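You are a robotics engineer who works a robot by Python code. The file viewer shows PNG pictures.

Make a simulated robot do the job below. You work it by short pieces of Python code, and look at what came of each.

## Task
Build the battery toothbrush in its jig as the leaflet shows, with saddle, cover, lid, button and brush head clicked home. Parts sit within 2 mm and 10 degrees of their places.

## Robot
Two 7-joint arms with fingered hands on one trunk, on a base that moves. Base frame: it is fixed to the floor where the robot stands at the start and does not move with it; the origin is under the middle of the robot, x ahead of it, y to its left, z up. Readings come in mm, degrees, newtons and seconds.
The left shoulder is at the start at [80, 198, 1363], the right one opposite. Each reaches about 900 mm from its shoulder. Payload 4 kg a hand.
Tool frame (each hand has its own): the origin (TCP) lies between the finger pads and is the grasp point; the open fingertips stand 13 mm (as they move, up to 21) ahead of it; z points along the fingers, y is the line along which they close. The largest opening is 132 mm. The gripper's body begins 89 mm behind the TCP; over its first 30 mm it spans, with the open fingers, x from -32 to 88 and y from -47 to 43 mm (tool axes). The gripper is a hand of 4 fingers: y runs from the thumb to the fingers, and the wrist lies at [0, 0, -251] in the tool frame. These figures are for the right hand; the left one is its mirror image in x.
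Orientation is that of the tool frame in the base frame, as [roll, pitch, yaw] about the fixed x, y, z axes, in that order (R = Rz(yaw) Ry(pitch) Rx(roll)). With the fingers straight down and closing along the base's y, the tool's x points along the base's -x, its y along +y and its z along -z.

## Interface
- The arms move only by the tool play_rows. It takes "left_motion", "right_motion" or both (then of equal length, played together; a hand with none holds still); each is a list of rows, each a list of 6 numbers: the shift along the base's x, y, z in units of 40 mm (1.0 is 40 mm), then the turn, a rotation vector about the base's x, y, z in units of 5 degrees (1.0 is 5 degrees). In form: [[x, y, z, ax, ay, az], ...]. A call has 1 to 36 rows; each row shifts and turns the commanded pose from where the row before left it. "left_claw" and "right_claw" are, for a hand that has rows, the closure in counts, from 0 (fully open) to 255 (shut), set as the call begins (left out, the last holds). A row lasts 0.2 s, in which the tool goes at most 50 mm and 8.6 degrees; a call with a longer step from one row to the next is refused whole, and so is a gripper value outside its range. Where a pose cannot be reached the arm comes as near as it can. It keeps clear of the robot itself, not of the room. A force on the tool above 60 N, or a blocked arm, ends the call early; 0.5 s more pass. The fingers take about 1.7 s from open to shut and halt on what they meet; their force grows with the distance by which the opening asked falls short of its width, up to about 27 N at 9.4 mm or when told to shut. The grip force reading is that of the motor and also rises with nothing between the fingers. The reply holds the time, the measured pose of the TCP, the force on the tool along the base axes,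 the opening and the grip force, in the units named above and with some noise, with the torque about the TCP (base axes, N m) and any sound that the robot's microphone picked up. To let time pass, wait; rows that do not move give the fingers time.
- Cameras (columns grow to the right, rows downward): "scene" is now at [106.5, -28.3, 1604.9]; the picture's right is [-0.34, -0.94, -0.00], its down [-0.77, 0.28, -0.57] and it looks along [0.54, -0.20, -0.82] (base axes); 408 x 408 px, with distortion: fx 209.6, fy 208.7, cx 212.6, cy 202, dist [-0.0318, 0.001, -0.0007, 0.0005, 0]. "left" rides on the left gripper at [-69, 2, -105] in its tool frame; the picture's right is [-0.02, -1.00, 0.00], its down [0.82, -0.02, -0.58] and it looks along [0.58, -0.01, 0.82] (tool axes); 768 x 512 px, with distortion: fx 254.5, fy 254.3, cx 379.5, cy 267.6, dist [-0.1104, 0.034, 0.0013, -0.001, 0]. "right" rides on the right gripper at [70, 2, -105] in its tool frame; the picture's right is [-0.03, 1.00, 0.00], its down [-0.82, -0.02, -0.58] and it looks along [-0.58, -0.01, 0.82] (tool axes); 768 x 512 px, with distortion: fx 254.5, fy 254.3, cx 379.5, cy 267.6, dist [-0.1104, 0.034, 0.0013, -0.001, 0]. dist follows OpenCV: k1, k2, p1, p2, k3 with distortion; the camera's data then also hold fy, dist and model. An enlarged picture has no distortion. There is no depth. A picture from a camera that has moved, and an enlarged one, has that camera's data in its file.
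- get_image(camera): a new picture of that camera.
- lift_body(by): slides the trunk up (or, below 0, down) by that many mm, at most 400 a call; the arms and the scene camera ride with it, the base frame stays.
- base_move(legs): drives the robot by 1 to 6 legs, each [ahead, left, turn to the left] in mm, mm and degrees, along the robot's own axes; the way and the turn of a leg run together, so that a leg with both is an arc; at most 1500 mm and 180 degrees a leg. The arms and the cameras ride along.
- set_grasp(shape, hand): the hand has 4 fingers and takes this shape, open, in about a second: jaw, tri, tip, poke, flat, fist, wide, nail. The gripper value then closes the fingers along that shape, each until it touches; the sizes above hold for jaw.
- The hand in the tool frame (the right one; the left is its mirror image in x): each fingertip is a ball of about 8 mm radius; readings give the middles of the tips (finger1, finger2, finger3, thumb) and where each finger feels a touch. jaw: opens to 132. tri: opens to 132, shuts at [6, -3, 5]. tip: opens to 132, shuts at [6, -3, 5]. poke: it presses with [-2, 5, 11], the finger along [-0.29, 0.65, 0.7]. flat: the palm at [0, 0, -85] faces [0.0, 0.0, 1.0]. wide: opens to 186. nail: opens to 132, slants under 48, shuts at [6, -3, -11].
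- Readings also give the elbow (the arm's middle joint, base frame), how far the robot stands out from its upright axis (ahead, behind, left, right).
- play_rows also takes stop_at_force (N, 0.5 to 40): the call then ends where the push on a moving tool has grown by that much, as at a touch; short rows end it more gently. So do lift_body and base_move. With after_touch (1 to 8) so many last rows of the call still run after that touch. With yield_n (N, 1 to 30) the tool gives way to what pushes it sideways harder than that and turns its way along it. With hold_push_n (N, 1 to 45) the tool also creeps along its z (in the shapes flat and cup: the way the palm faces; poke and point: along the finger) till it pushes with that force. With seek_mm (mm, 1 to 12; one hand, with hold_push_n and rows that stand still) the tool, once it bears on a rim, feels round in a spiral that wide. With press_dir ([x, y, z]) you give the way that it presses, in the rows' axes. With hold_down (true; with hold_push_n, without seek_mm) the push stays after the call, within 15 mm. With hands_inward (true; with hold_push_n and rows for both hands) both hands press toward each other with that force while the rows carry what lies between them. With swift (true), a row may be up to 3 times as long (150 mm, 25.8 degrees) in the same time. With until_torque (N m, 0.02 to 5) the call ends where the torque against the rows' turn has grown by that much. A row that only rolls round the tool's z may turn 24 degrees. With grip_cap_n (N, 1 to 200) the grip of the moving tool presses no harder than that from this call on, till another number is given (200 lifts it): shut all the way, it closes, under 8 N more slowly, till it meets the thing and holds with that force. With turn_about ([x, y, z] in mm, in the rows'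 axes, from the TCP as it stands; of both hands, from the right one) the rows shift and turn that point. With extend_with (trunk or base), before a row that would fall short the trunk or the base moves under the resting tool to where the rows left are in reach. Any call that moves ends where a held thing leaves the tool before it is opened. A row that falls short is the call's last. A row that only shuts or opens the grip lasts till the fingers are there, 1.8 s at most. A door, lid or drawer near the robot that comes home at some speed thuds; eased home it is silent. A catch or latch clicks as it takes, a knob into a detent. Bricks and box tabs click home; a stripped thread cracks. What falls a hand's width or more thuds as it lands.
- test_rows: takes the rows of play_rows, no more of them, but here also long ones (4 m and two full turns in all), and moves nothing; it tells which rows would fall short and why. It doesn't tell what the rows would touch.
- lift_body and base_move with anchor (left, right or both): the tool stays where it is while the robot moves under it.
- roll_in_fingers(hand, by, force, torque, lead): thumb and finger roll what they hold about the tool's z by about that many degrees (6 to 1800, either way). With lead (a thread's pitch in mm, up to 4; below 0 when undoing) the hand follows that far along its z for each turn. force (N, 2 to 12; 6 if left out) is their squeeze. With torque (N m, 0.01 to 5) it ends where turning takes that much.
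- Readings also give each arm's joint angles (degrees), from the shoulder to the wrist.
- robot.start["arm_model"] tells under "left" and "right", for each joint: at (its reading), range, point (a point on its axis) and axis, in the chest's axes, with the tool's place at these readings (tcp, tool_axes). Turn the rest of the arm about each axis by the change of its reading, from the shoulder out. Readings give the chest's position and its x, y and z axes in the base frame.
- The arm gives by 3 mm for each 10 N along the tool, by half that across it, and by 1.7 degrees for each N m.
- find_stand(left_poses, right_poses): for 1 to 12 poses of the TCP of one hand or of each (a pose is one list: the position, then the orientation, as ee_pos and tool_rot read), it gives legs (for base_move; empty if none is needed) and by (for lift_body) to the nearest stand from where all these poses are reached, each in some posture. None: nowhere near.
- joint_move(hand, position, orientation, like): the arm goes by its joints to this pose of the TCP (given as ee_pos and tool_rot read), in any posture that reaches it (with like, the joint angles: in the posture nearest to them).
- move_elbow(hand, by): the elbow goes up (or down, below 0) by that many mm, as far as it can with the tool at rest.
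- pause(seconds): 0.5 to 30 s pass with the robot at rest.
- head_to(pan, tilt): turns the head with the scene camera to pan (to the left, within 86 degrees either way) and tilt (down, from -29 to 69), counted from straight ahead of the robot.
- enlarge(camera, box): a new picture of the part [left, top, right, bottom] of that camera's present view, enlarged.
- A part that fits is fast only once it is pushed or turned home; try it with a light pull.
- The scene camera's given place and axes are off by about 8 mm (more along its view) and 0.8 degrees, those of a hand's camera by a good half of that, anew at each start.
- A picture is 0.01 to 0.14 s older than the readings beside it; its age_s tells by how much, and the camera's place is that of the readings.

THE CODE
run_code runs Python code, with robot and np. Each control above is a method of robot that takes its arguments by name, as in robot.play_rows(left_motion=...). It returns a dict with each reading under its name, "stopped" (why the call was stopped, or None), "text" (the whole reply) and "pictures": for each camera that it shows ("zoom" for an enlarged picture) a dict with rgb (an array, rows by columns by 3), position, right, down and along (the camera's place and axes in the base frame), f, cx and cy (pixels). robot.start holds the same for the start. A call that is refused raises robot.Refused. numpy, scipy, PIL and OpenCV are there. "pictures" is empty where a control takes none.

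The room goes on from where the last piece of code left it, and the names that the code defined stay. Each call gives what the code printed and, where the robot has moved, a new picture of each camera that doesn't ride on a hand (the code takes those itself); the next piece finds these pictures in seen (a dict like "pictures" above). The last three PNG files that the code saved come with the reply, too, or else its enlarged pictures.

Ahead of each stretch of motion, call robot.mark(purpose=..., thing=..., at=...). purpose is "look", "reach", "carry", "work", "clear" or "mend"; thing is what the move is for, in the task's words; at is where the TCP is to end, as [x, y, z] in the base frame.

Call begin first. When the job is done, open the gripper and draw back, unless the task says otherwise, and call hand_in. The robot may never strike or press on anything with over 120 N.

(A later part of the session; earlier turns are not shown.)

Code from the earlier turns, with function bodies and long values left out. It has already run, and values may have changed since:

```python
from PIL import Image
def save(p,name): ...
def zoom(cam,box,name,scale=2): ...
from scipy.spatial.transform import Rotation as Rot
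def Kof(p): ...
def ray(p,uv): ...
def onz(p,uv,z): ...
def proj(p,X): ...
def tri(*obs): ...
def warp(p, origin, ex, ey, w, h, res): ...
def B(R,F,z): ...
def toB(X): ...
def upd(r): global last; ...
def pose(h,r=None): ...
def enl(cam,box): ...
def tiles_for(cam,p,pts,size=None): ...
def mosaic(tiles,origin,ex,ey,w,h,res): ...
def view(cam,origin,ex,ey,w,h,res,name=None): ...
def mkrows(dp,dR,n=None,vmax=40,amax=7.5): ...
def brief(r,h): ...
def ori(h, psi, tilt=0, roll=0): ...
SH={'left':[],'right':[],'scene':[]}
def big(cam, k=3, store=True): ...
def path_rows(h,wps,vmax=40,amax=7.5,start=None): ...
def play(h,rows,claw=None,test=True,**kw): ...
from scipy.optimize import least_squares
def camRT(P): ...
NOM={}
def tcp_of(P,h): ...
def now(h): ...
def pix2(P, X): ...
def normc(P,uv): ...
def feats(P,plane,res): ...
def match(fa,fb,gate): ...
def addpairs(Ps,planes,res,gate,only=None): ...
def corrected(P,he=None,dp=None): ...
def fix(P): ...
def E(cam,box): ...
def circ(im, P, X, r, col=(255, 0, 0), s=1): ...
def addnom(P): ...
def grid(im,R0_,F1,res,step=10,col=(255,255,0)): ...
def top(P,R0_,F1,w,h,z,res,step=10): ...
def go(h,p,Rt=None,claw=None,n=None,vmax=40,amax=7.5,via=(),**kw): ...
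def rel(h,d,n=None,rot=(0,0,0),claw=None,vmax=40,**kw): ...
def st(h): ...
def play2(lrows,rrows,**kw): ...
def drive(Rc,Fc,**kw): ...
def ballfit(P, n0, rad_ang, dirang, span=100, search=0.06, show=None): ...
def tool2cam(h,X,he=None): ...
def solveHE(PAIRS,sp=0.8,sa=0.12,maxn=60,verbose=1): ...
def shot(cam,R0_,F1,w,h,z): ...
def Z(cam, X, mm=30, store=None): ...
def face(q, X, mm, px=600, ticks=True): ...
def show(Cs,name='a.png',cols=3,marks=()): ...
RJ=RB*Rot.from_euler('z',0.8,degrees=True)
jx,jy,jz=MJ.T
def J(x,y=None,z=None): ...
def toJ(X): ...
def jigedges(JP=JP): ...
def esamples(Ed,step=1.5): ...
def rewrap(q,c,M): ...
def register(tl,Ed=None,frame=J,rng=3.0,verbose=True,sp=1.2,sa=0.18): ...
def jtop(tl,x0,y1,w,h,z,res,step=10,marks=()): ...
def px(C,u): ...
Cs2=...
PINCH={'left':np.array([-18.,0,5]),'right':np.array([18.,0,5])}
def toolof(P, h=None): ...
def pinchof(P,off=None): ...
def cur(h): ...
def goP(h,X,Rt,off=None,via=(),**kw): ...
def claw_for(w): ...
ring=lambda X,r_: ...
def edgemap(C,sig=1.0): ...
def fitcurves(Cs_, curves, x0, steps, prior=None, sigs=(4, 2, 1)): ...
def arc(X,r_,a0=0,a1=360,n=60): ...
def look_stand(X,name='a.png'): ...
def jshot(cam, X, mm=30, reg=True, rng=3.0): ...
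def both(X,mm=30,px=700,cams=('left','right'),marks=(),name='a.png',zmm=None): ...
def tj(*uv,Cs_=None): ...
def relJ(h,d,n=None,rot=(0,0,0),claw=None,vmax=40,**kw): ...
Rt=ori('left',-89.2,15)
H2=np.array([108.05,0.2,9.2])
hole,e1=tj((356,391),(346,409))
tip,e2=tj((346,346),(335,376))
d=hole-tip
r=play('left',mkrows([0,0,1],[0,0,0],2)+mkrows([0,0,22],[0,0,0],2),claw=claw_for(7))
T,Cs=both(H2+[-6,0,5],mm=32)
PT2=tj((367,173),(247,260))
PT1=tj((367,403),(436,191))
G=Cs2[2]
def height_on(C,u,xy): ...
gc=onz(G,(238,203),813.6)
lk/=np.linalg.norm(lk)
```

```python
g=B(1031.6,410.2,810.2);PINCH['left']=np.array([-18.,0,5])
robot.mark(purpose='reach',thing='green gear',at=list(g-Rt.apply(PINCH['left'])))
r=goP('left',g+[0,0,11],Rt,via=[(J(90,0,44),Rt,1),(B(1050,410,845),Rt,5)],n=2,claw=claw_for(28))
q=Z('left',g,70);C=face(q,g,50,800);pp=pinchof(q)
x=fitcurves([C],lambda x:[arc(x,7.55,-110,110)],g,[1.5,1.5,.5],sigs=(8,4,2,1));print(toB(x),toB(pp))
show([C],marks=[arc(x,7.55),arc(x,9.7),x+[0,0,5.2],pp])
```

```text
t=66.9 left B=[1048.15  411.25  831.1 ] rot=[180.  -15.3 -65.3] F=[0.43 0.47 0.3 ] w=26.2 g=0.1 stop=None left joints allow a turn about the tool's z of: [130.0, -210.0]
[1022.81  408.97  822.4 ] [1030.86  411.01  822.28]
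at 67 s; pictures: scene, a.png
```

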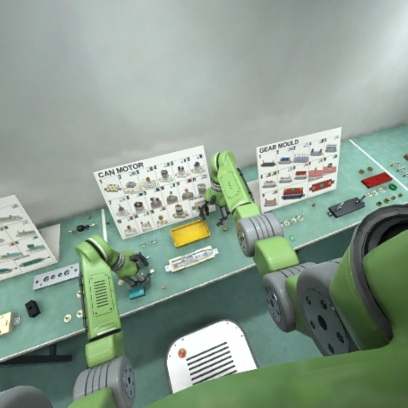

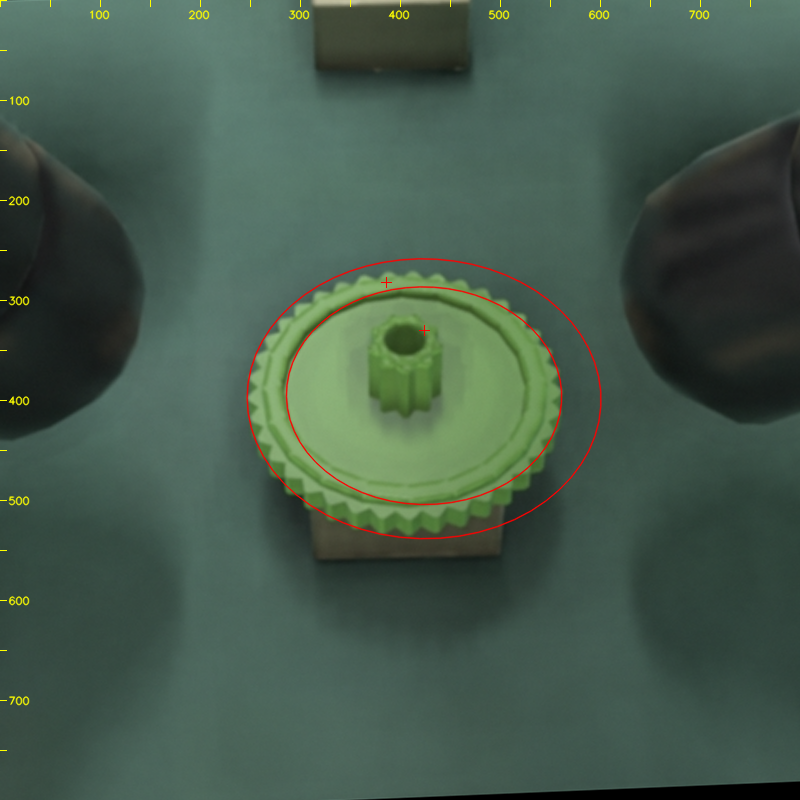

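```python
a=onz(C,(313,559),800.5);b=onz(C,(502,557),800.5);w=np.linalg.norm(a-b);gc=(a+b)/2+jx*w/2;print(w,toB(gc))
zt=height_on(C,(405,391),gc);print('disc top',zt,'pinion top',height_on(C,(405,338),gc),'rim bottom',height_on(C,(405,536),gc-jx*9.75),'rim top',height_on(C,(405,518),gc-jx*9.75))
gt=onz(C,(405,391),zt);print(toB(gt),np.linalg.norm(onz(C,(248,391),zt)-onz(C,(562,391),zt)))
d=toB(gt)-toB(pp)+[0,0,-0.3];print(d)
r=rel('left',d,n=2)
q=Z('left',g,70);C=face(q,g,50,800);pp=pinchof(q)
show([C],marks=[pp,arc(pp,9.75)])
```

```text
12.22965151737891 [1032.23  409.82  800.5 ]
disc top 810.245000458734 pinion top 815.4806944495054 rim bottom 808.5266902517645 rim top 810.4589036082707
[1032.23  409.85  810.25] 19.681103265122402
[  1.37  -1.16 -12.33]
t=67.8 left B=[1050.48  409.34  818.6 ] rot=[-179.9  -15.2  -65.3] F=[-0.83 -0.4   5.4 ] w=26.4 g=0.1 stop=None left joints allow a turn about the tool's z of: [130.0, -210.0]
at 68 s; pictures: scene, a.png
```

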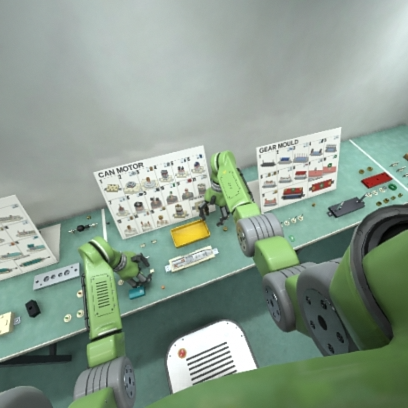

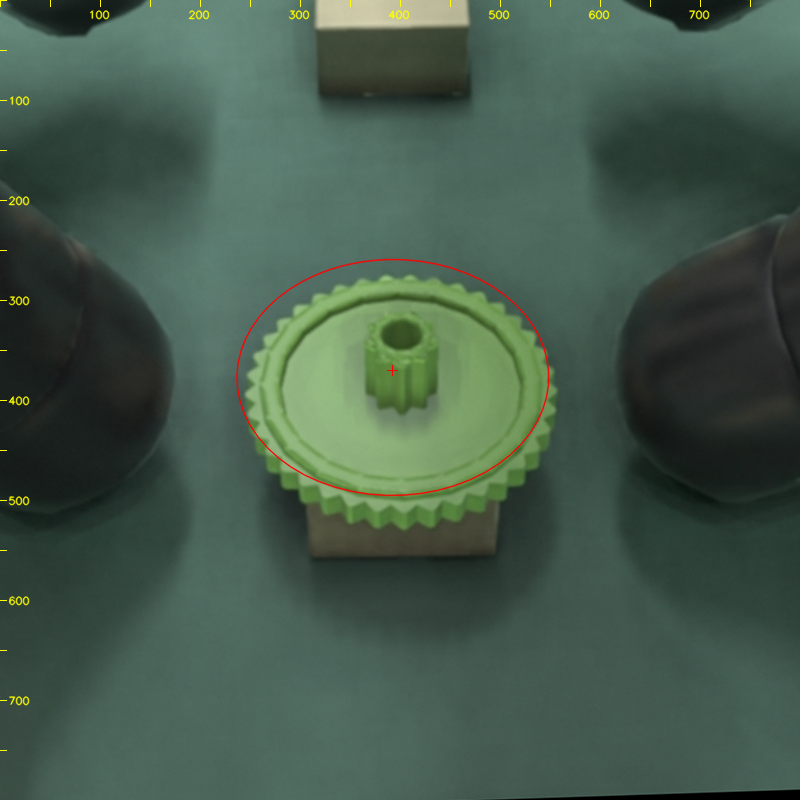

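```python
print(r.get('left_touch'),r['left_fingertips'],r['left_ft_torque'],toB(r['left_ft_torque']),toB(pp))
a=onz(C,(309,557),800.5);b=onz(C,(497,555),800.5);w=np.linalg.norm(a-b);gc=(a+b)/2+jx*6.1;print(w,toB(gc),height_on(C,(401,388),gc))
Ca=face(Z('left',B(1025,370,812),120),B(1025,375,812),80,700)
Cb=face(Z('scene',B(1025,370,812),120),B(1025,375,812),110,700)
show([Ca,Cb])
```

```text
[[-22.4, 20.8, 13.5], None, None, [-22.3, -24.7, 14.0]] [[-18.4, 21.8, 5.3], [17.5, 21.7, 6.2], [17.9, -22.9, 5.8], [-17.8, -20.7, 5.3]] [0.05, 0.06, 0.0] [-0.03  0.07  0.  ] [1033.15  410.64  811.19]
12.18140539092077 [1032.6   410.07  800.5 ] 810.1299362174057
at 68 s; pictures: a.png
```

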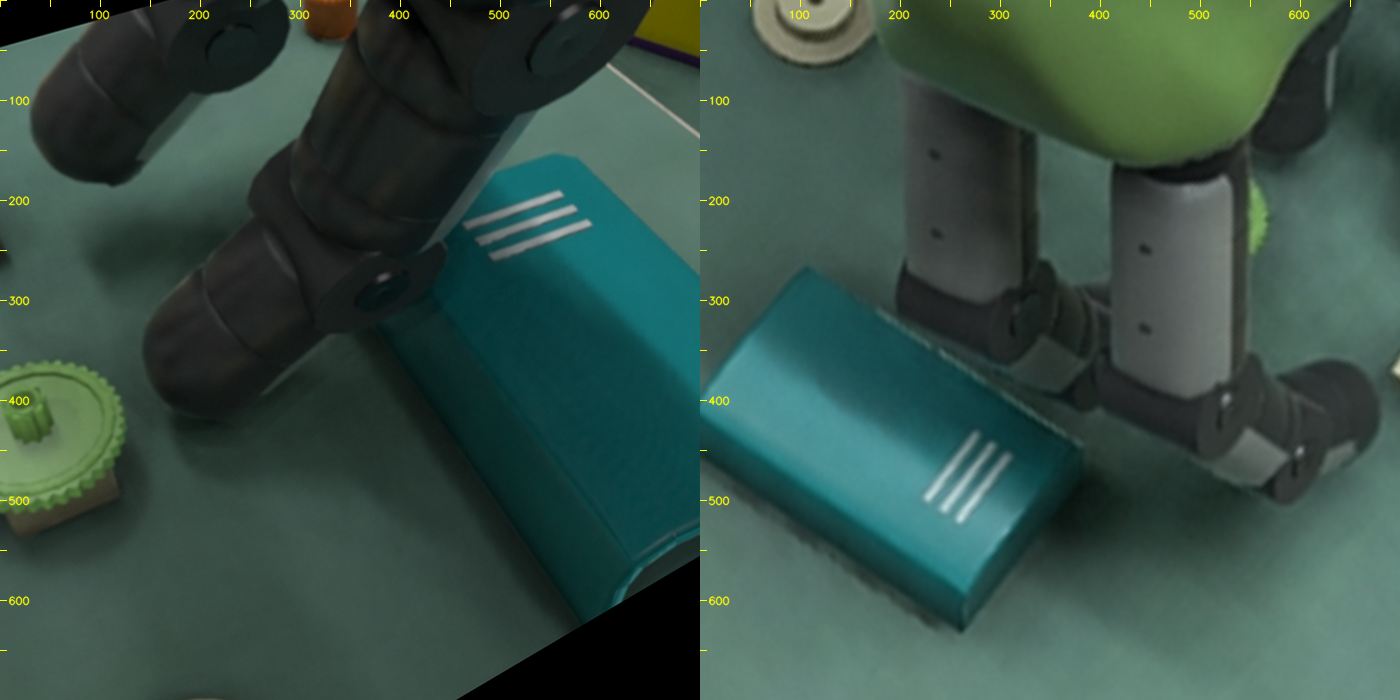

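```python
r=rel('left',[-0.5,-0.4,0.5],n=1,claw=255,grip_cap_n=6);print(r['left_fingertips'],r.get('left_touch'))
q=Z('left',g,70);C0=face(q,g,50,700);pp0=pinchof(q)
r=rel('left',[0,0,12],n=2);print(r['left_fingertips'],r.get('left_touch'))
q=Z('left',g+[0,0,12],70);pp=pinchof(q);C=face(q,g+[0,0,12],50,700)
show([C0,C],marks=[pp,pp0])
```

```text
t=68.5 left B=[1050.28  408.89  818.9 ] rot=[-179.9  -15.2  -65.3] F=[-0.55 -0.74  6.6 ] w=12.5 g=0.1 stop=None left joints allow a turn about the tool's z of: [130.0, -210.0]
[[-18.0, 19.4, 4.4], [17.5, 13.3, 5.9], [17.3, -12.7, 6.3], [-17.7, -15.1, 6.4]] [[-22.9, 16.9, 13.2], None, None, [-22.2, -15.2, 13.6]]
t=69.4 left B=[1046.77  410.11  830.4 ] rot=[-179.7  -15.2  -65.2] F=[0.52 0.43 0.4 ] w=3.4 g=0.2 stop=None left joints allow a turn about the tool's z of: [130.0, -210.0]
[[-18.4, 9.8, 3.6], [18.0, 5.8, 5.0], [17.8, -6.1, 5.2], [-18.2, -7.2, 3.4]] None
at 69 s; pictures: scene, a.png
```

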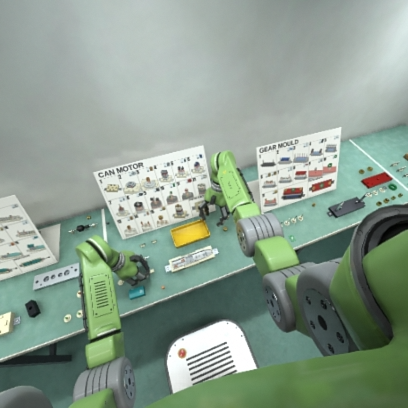

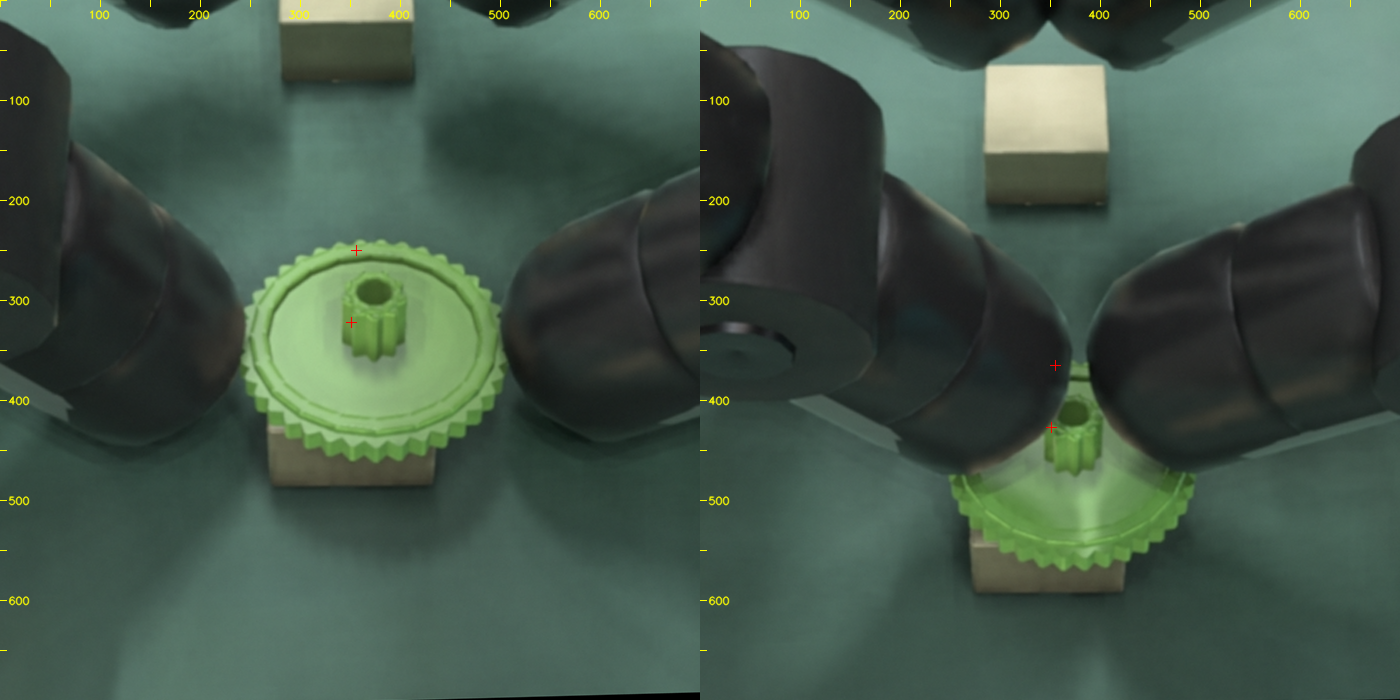

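```python
q=Z('left',g,70);C=face(q,g,50,700);pp=pinchof(q)
robot.mark(purpose='mend',thing='green gear',at=list(g+[0,0,1]-Rt.apply(PINCH['left'])))
r=rel('left',[0,0,1],n=3,claw=claw_for(27))
q=Z('left',g,70);C=face(q,g,50,700);pp=pinchof(q);print(toB(pp))
show([C],marks=[pp])
```

```text
t=70.8 left B=[1048.8   408.77  831.1 ] rot=[-179.8  -15.2  -65.2] F=[0.08 0.18 0.3 ] w=26.7 g=0.1 stop=None left joints allow a turn about the tool's z of: [130.0, -210.0]
[1031.75  409.51  822.21]
at 71 s; pictures: scene, a.png
```

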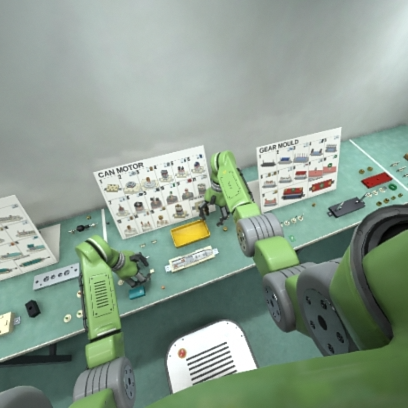

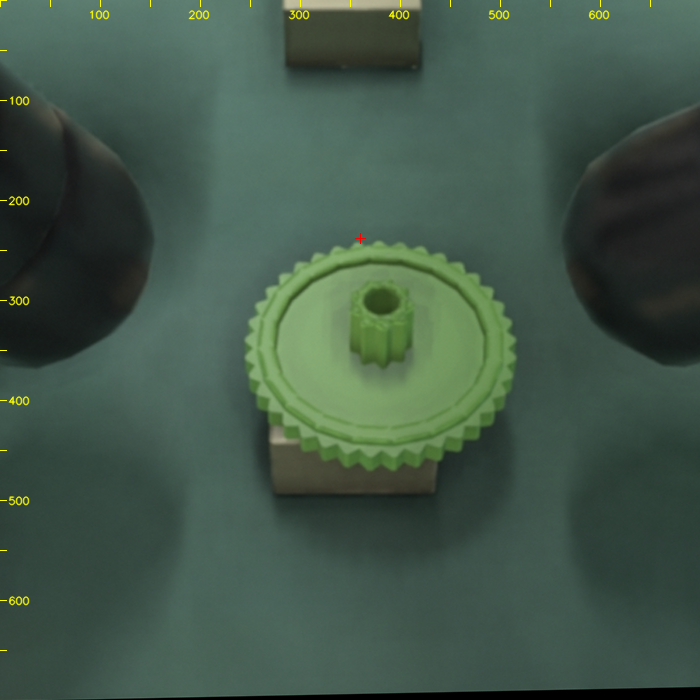

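```python
def grip(h,cap,d=(0,0,0),tries=3,**kw):
    r=rel(h,d,n=1,claw=255,grip_cap_n=cap,**kw)
    for k in range(tries):
        if r[h+'_grip_force']>0.45*cap: break
        r=rel(h,[0,0,0],n=3)
    print(r[h+'_fingertips'],r.get(h+'_touch'));return r
gt=onz(C,(381,344),810.1);d=toB(gt)-toB(pp);print(d)
r=rel('left',[d[0],d[1],-11.2],n=3,stop_at_force=2)
print(r.get('left_touch'))
q=Z('left',g,70);C0=face(q,g,50,700);pp0=pinchof(q)
if not r.get('left_touch'):
    r=grip('left',8)
q=Z('left',g,70);C=face(q,g,50,700);pp=pinchof(q)
show([C0,C],marks=[pp0])
```

```text
[  0.45  -1.56 -12.11]
t=71.8 left B=[1050.28  408.89  819.5 ] rot=[-179.8  -15.2  -65.2] F=[ 0.72 -1.09 -0.3 ] w=26.7 g=0.1 stop=None left joints allow a turn about the tool's z of: [130.0, -210.0]
None
t=72.7 left B=[1050.18  408.93  819.8 ] rot=[-179.8  -15.2  -65.2] F=[-0.74  0.55 -0.2 ] w=13.9 g=0.0 stop=None left joints allow a turn about the tool's z of: [130.0, -210.0]
t=73.8 left B=[1050.14  408.83  819.7 ] rot=[-179.8  -15.2  -65.2] F=[-0.25 -0.33  0.3 ] w=9.7 g=4.8 stop=None left joints allow a turn about the tool's z of: [130.0, -210.0]
[[-17.9, 17.1, 5.0], [18.1, 5.5, 3.8], [17.8, -6.5, 4.0], [-18.3, -13.2, 4.9]] [[-19.2, 10.4, 7.6], None, None, [-19.9, -7.8, 4.5]]
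at 74 s; pictures: scene, a.png
```

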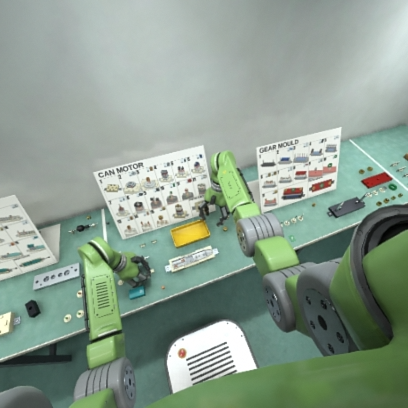

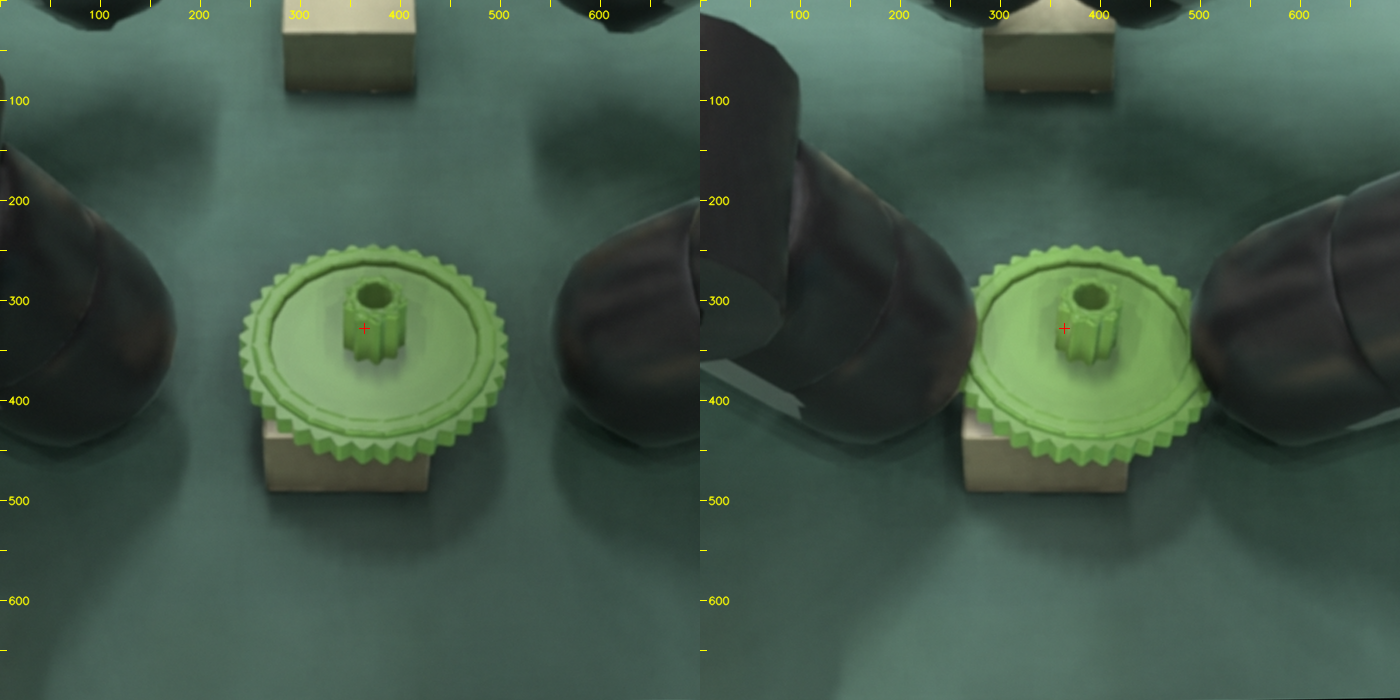

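```python
P1=np.array([95.6,-0.6,20.0])
robot.mark(purpose='carry',thing='green gear',at=list(J(P1)-Rt.apply(PINCH['left'])))
r=rel('left',[0,0,12],n=2);print(r['left_fingertips'],r.get('left_touch'))
if r.get('left_touch') and r['left_grip_force']>2:
    r=goP('left',J(P1+[0,0,8]),Rt,off=[-18.5,1.8,5],via=[(B(1070,409,856),Rt,2),(J(92,0,44),Rt,5)],n=2)
    print(r['left_fingertips'],r.get('left_touch'))
    T,Cs=both(P1+[0,0,3],mm=36)
    print(toJ(pinchof(T[0][0])))
```

```text
t=74.7 left B=[1048.49  407.82  831.9 ] rot=[-179.7  -15.2  -65.3] F=[-0.77  0.23  0.3 ] w=8.0 g=6.6 stop=None left joints allow a turn about the tool's z of: [130.0, -210.0]
[[-17.5, 14.0, 2.6], [18.1, 5.5, 3.8], [17.8, -6.5, 4.0], [-18.6, -11.1, 4.3]] [[-19.0, 11.7, 12.0], None, None, [-18.8, -4.8, 6.0]]
t=77.0 left B=[1271.12  404.33  849.6 ] rot=[179.7 -15.  -65.4] F=[-0.41  0.07  0.  ] w=6.4 g=7.8 stop=None left joints allow a turn about the tool's z of: [170.0, -170.0]
[[-17.7, 13.8, 5.0], [17.4, 5.3, 4.5], [18.5, -6.0, 4.5], [-18.6, -11.1, 4.3]] [[-18.7, 11.8, 12.1], None, None, [-18.7, -5.1, 5.9]]
left reg [-0.68  0.82  1.74] [ 0.03 -0.01  0.08] score 0.4 cam [ 22.59   2.95 115.7 ]
right reg [-0.11  0.47  1.07] [ 0.22  0.09 -0.24] score 0.58 cam [281.01 188.19 124.65]
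[96.55  1.27 29.34]
at 77 s; pictures: scene, a.png
```

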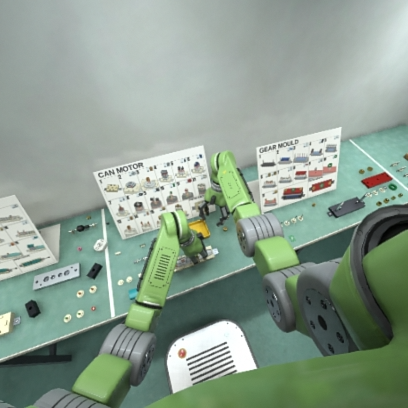

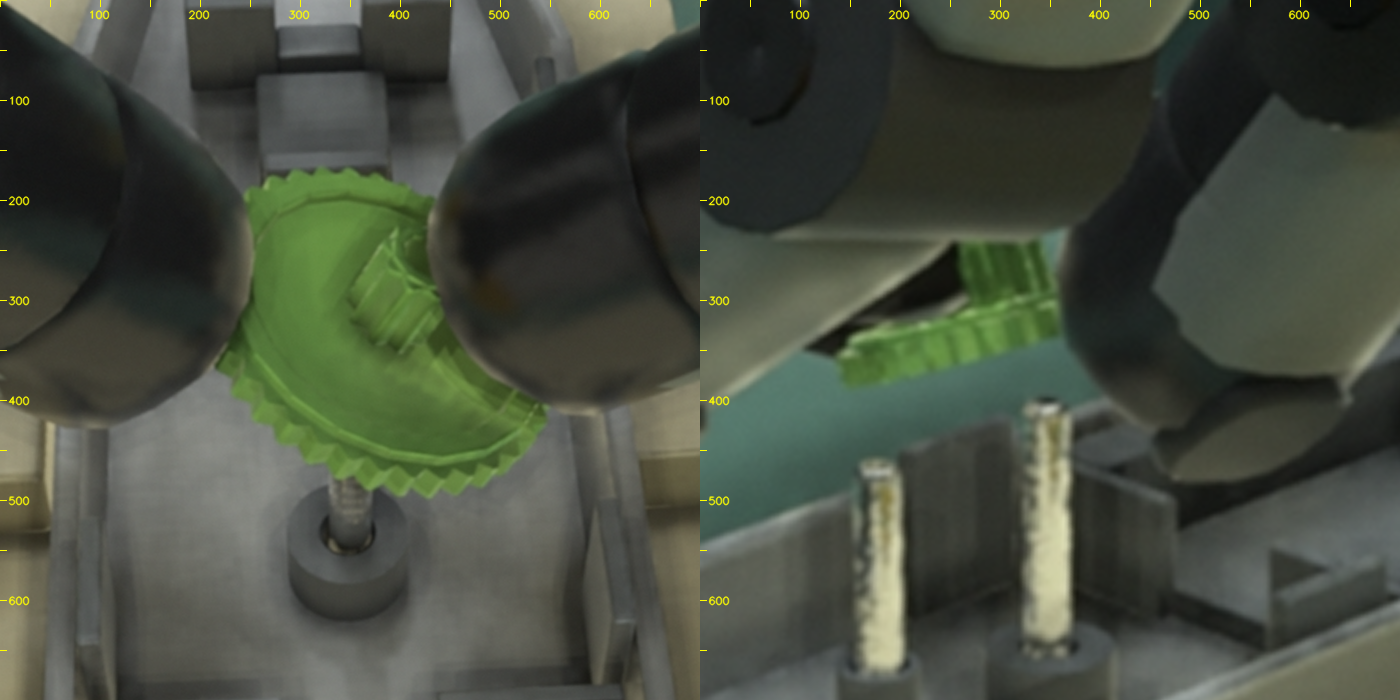

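```python
robot.mark(purpose='reach',thing='white gear',at=list(pose('right')[0]))
r=upd(robot.set_grasp(shape='nail',hand='right'));print(r['right_fingertips'],r['right_width'])
r=rel('right',[0,0,0],n=1,claw=claw_for(30),grip_cap_n=200);print(r['right_fingertips'],r['right_width'])
p,Rt_=now('right');X=p+Rt_.apply([18,0,-5])
q=Z('right',X,130);Ca=face(q,X,100,800)
Cb=face(Z('left',X,150),X,130,800);Cc=face(Z('scene',X,150),X,130,800)
show([Ca,Cb],cols=2)
```

```text
[[18.4, 73.3, 5.4], [-18.0, 72.8, 6.3], [-18.2, -72.8, 5.8], [19.0, -72.9, 6.6]] 126.9
t=80.1 right B=[1367.57  520.    861.4 ] rot=[179.7  20.  -21.3] F=[-0.02 -0.54  1.8 ] w=31.2 g=0.0 stop=None right joints allow a turn about the tool's z of: [280.0, -80.0]
[[18.1, 23.9, -11.2], [-17.9, 23.2, -10.3], [-17.9, -22.5, -10.8], [19.3, -23.5, -10.0]] 31.2
at 80 s; pictures: scene, a.png
```

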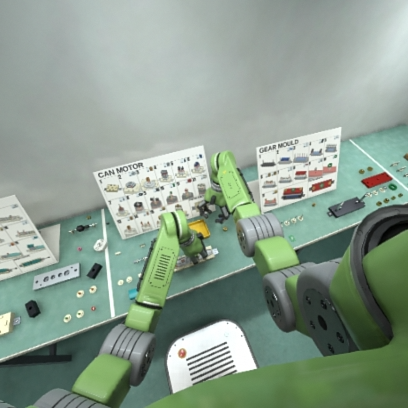

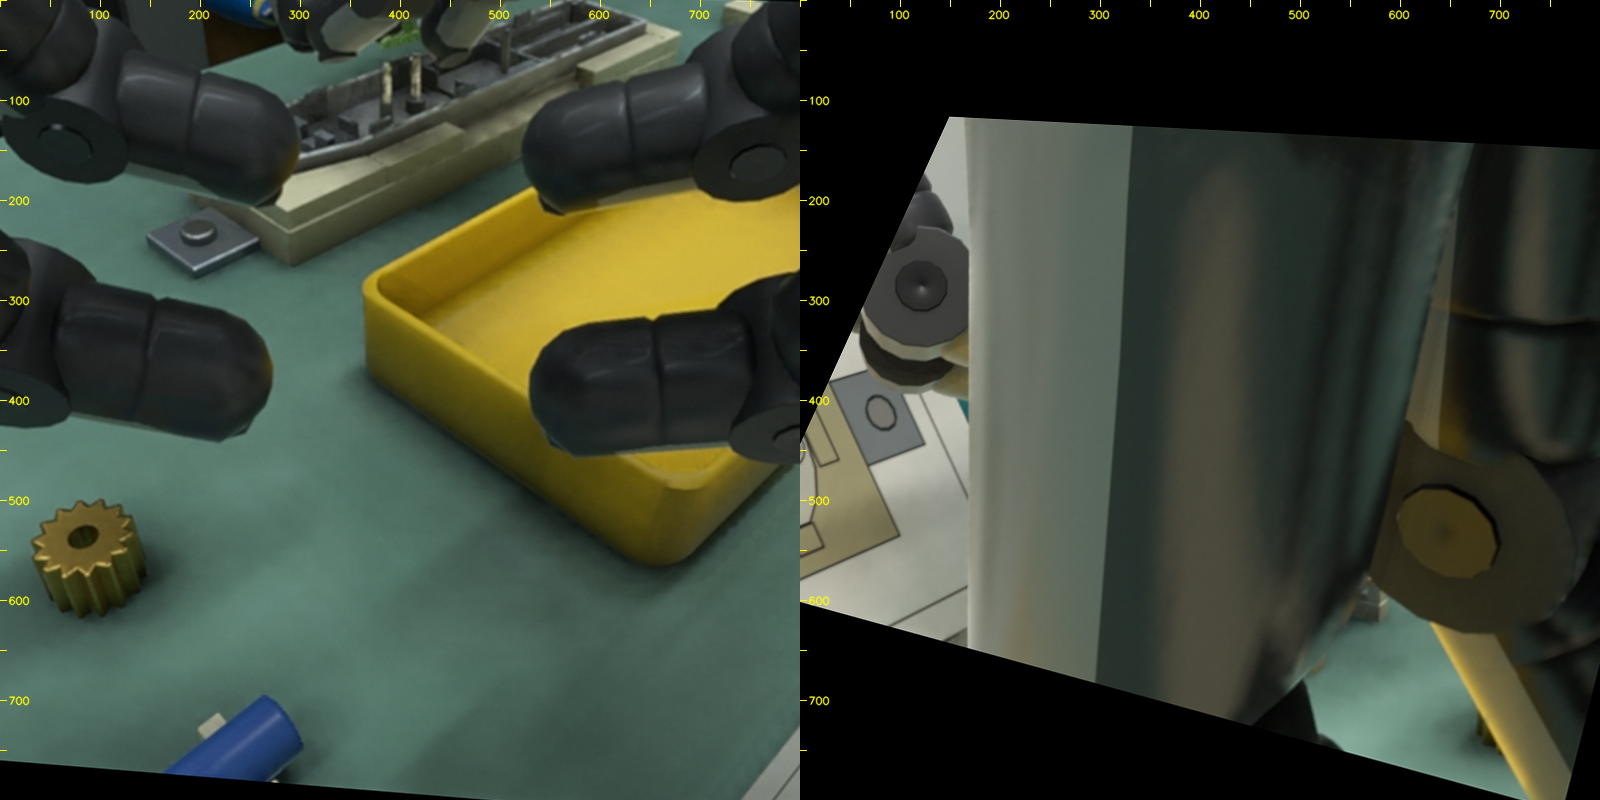

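```python
p,Rt_=toolof(q)
X1=p+Rt_.apply([-18,-20,-6]);X2=p+Rt_.apply([18,-20,-6])
Ca=face(Z('right',X1,40),X1,36,500);Cb=face(Z('right',X2,40),X2,36,500)
Xn=J(96.5,14,22);Cc=face(Z('right',Xn,40),Xn,36,500)
W=B(1447,455,803)
Cd=face(Z('scene',W,40),W,70,500)
Xf=J(131,0,36);Ce=face(Z('left',Xf,60),Xf,50,500)
Cf=face([q for q in [SH['right'][-1]]][0],W,70,500)
show([Ca,Cb,Cc,Cd,Ce,Cf],marks=[p+Rt_.apply([-18,-23,-10.6]),p+Rt_.apply([18,-23,-10.6]),p+Rt_.apply([-18,-23,-1.6]),p+Rt_.apply([18,-23,-1.6])])
```

```text
at 80 s; pictures: a.png
```

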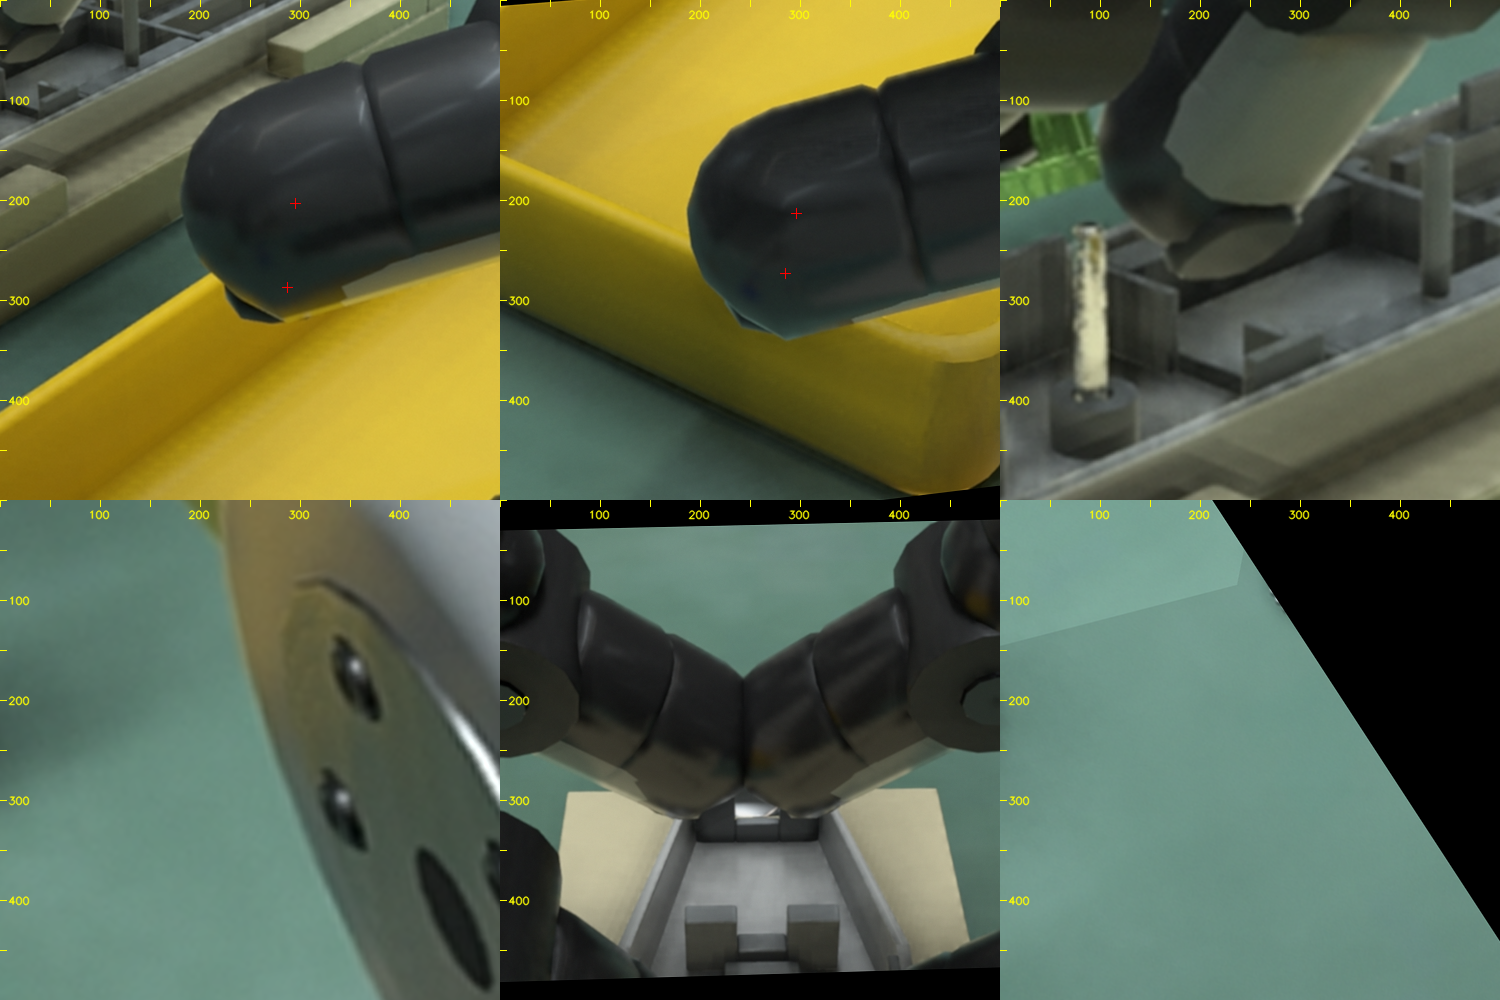

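```python
def circ3(c,ax,r_,n=48):
    ax=np.array(ax,float)/np.linalg.norm(ax);a=np.cross(ax,jy if abs(ax@jy)<.9 else jx);a/=np.linalg.norm(a);b=np.cross(ax,a);t=np.linspace(0,2*np.pi,n)
    return np.array(c)+r_*(np.outer(np.cos(t),a)+np.outer(np.sin(t),b))
def fitpts(obs,curves,x0,prior=None):
    # obs: (picture, curve index, pixel) lying on that curve
    def res(x):
        L=curves(x);out=[]
        for C,k,u in obs:
            v=pix2(C,L[k]);u=np.array(u,float)
            if len(v)==1: out+=list(v[0]-u);continue
            a=v[:-1];d=v[1:]-a;t=np.clip(((u-a)*d).sum(1)/((d*d).sum(1)+1e-9),0,1);out.append(np.linalg.norm(a+t[:,None]*d-u,axis=1).min())
        return np.r_[out,prior(x) if prior else []]
    s=least_squares(res,x0,diff_step=None);return s.x,s.fun
def gearcv(x):
    ax=RJ.apply([x[3],x[4],1]);ax/=np.linalg.norm(ax);c=J(x[:3])
    return [circ3(c,ax,9.8),circ3(c-1.8*ax,ax,9.8),(c+5.2*ax)[None],c[None],circ3(c+5.2*ax,ax,2.3)]
obs=[(Cs[0],0,u) for u in [(320,168),(372,172),(268,180),(543,422),(500,465),(428,478),(300,425),(232,340)]]+[(Cs[0],1,u) for u in [(402,497),(338,476),(263,423),(468,490)]]+[(Cs[0],3,(380,322))]+[(Cs[1],1,u) for u in [(150,386),(250,373),(330,345)]]+[(Cs[1],0,(150,345))]
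x,f=fitpts(obs,gearcv,[96,-1.5,26,0,-.7]);print(x,np.degrees(np.arctan(x[3:])),np.abs(f).mean())
show(Cs,marks=gearcv(x));gx=x
p,Rt_=toolof(T[0][0]);goff=Rt_.inv().apply(J(x[:3])-p);print(goff)
```

```text
[95.9  -2.51 25.29  0.02 -0.45] [  0.98 -24.06] 2.5770581180945715
[-19.67   3.76   8.76]
at 80 s; pictures: a.png
```

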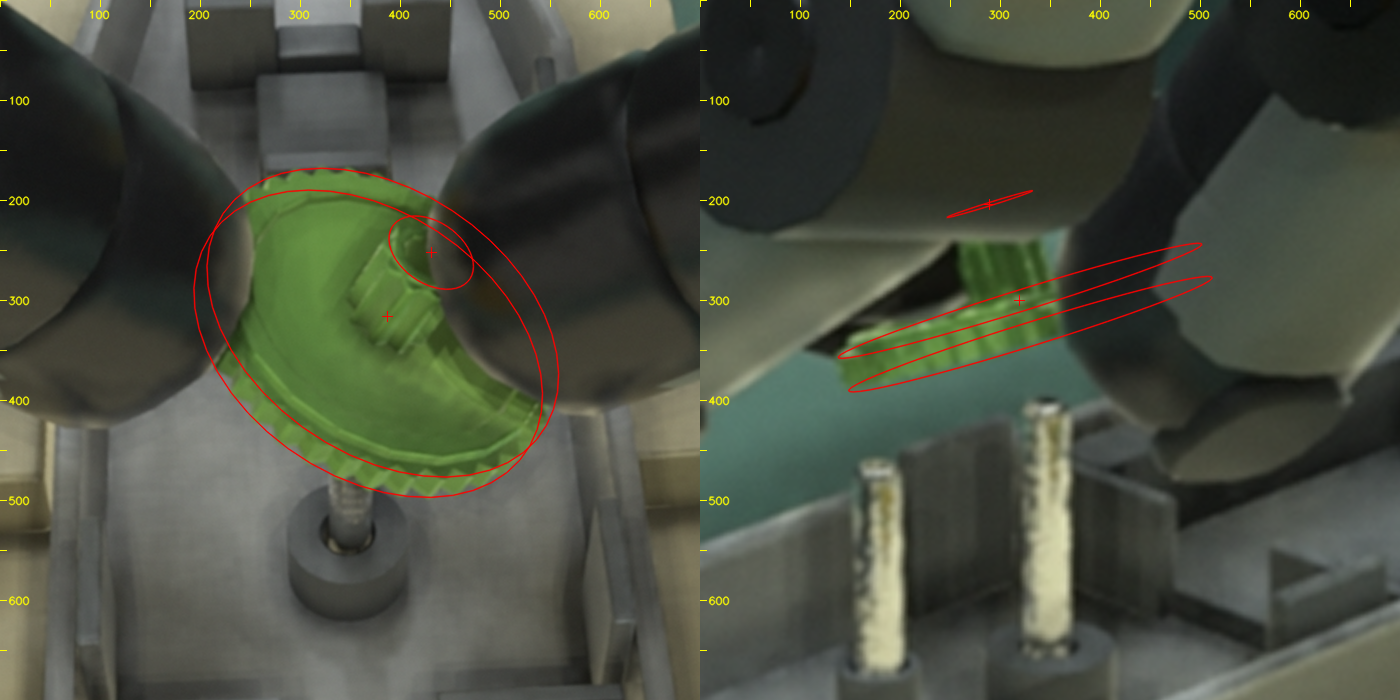

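```python
p,Rt_=toolof(T[0][0])
gax=Rt_.inv().apply(RJ.apply(np.array([gx[3],gx[4],1])/np.linalg.norm([gx[3],gx[4],1])))
gbot=goff-1.8*gax
dR=RJ*Rot.from_euler('z',-14,degrees=True)*Rot.from_euler('x',-19,degrees=True)*RJ.inv()
Rn=dR*Rt_
tgt=J(P1+[0,0,6.5])-Rn.apply(gbot)
robot.mark(purpose='carry',thing='green gear',at=list(tgt-[0,0,9.5]))
rows=mkrows(tgt-p,dR,5)
r=play('left',rows);print(r['left_fingertips'],r.get('left_touch'))
T,Cs=both(P1+[0,0,0],mm=36)
p,Rt_=toolof(T[0][0]);gc=toJ(p+Rt_.apply(goff));ga=RJ.inv().apply(Rt_.apply(gax));gx=np.r_[gc,ga[:2]/ga[2]];print(gx,toJ(p+Rt_.apply(gbot)))
show(Cs,marks=gearcv(gx)+[J(P1),arc(J(P1[0],P1[1],6.25),3.4)])
```

```text
t=81.7 left B=[1272.15  404.43  852.7 ] rot=[160.2 -14.  -74.4] F=[ 0.23  0.77 -0.2 ] w=6.5 g=8.3 stop=None left joints allow a turn about the tool's z of: [150.0, -200.0]
[[-17.7, 13.8, 5.0], [17.4, 5.3, 4.5], [18.5, -6.0, 4.5], [-18.6, -11.1, 4.3]] [[-19.1, 12.6, 12.6], None, None, [-19.1, -4.6, 5.4]]
left reg [-0.33 -0.41  0.73] [ 0.13  0.13 -0.03] score 0.41 cam [ 33.34  50.02 113.2 ]
right reg [-0.3   1.59  0.15] [-0.06  0.11 -0.15] score 0.44 cam [281.   189.   123.93]
[95.91 -1.   29.18 -0.   -0.09] [95.92 -0.83 27.38]
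at 82 s; pictures: scene, a.png
```

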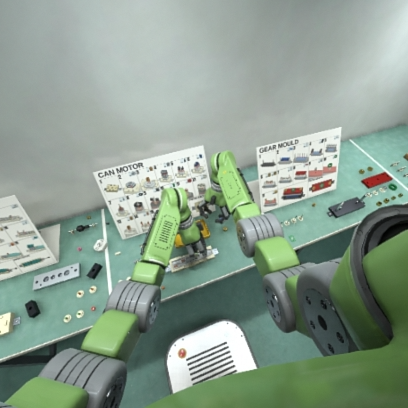

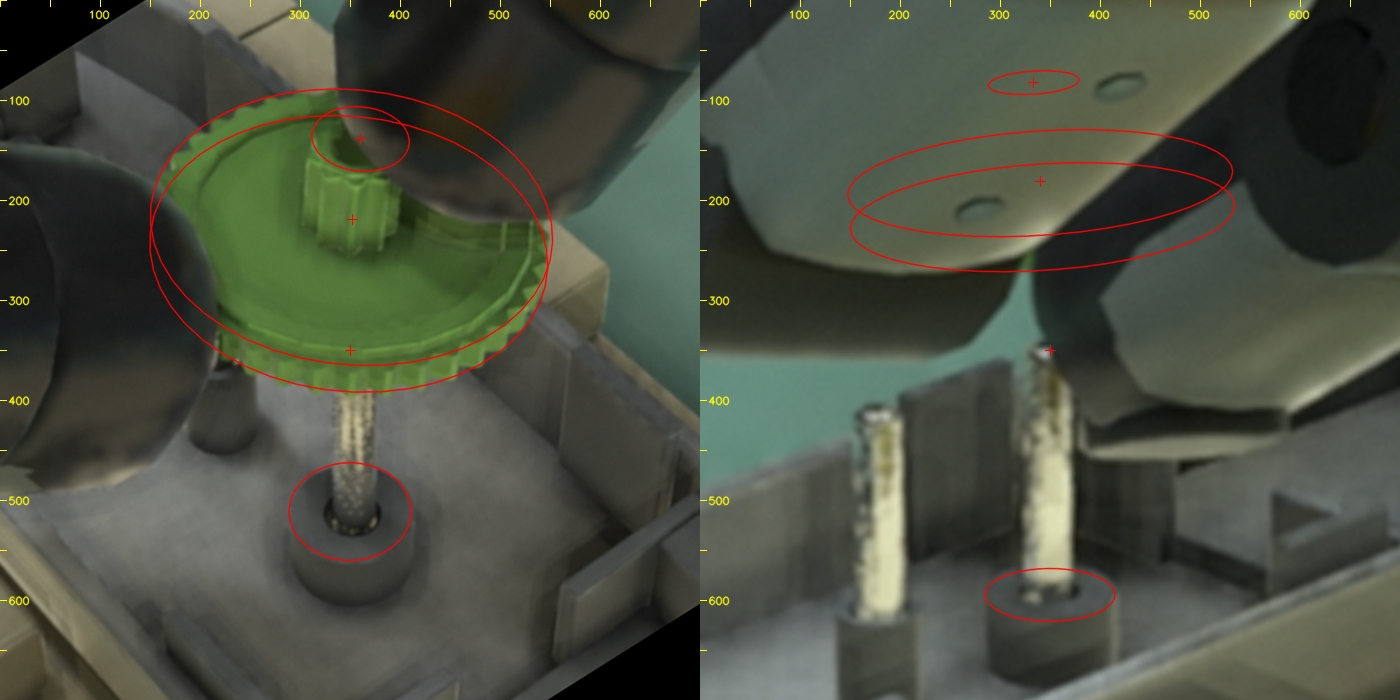

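```python
CL0,CR0=obs[0][0],obs[-1][0]
p0,R0t=toolof(CL0)
def gear_in(off,ax,p,Rt_,r0=9.75):
    a=Rt_.apply(ax);c=p+Rt_.apply(off)
    return [circ3(c,a,r0),circ3(c-1.8*a,a,r0),(c+5.2*a)[None],c[None],circ3(c+5.2*a,a,2.3),circ3(c+5.2*a,a,1.3),circ3(c,a,2.3),circ3(c,a,7.5)]
Xg=p0+R0t.apply(goff)
A=face(CR0,Xg,24,750);Bq=face(T[0][0],p+Rt_.apply(goff),24,750)
show([A],'b.png',marks=gear_in(goff,gax,p0,R0t));show([Bq],'c.png',marks=gear_in(goff,gax,p,Rt_))
Image.fromarray(np.hstack([np.array(Image.open('b.png')),np.array(Image.open('c.png'))])).save('a.png')
import os;os.remove('b.png');os.remove('c.png')
```

```text
at 82 s; pictures: a.png
```

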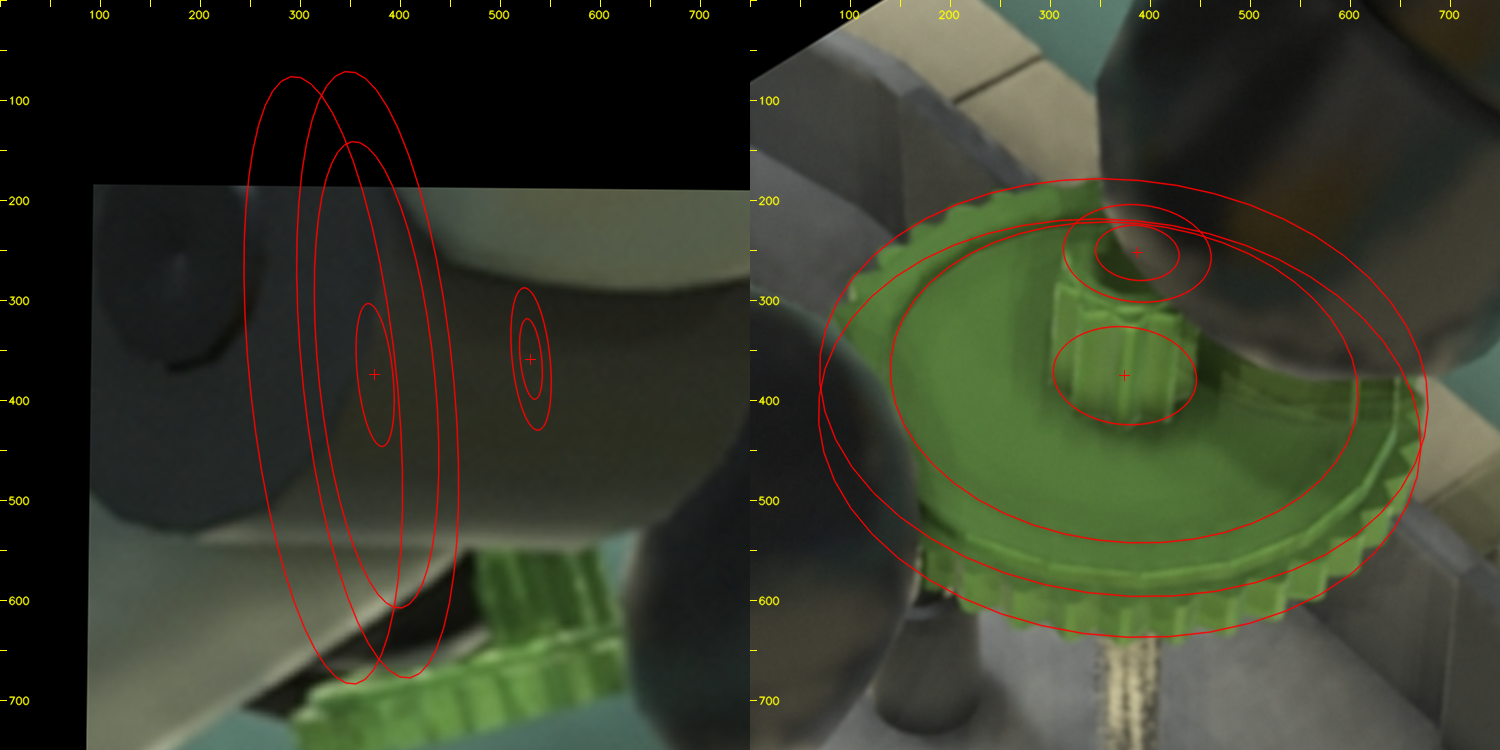

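```python
rayt=goff-NOM['left'][0];rayt/=np.linalg.norm(rayt);goff=goff+0.3*rayt;gbot=goff-1.8*gax
r=relJ('left',[-0.35,-0.05,-6.0],n=2)
T,Cs=both(P1+[0,0,-4],mm=32)
p,Rt_=toolof(T[0][0]);print(toJ(p+Rt_.apply(gbot)))
show(Cs,marks=gear_in(goff,gax,p,Rt_)[:4]+[J(95.72,-1.0,20),arc(J(95.55,-0.68,6.25),3.4)])
```

```text
t=83.2 left B=[1272.94  403.75  847.1 ] rot=[160.2 -14.  -74.4] F=[-0.7  -0.35 -0.9 ] w=6.9 g=8.3 stop=None left joints allow a turn about the tool's z of: [150.0, -200.0]
left reg [-1.23 -0.63  2.2 ] [-0.09  0.08  0.07] score 0.32 cam [ 32.4   49.49 106.37]
right reg [-0.54  0.85  0.39] [ 0.06  0.08 -0.17] score 0.4 cam [280.8  188.59 123.97]
[95.35 -1.55 20.53]
at 83 s; pictures: scene, a.png
```

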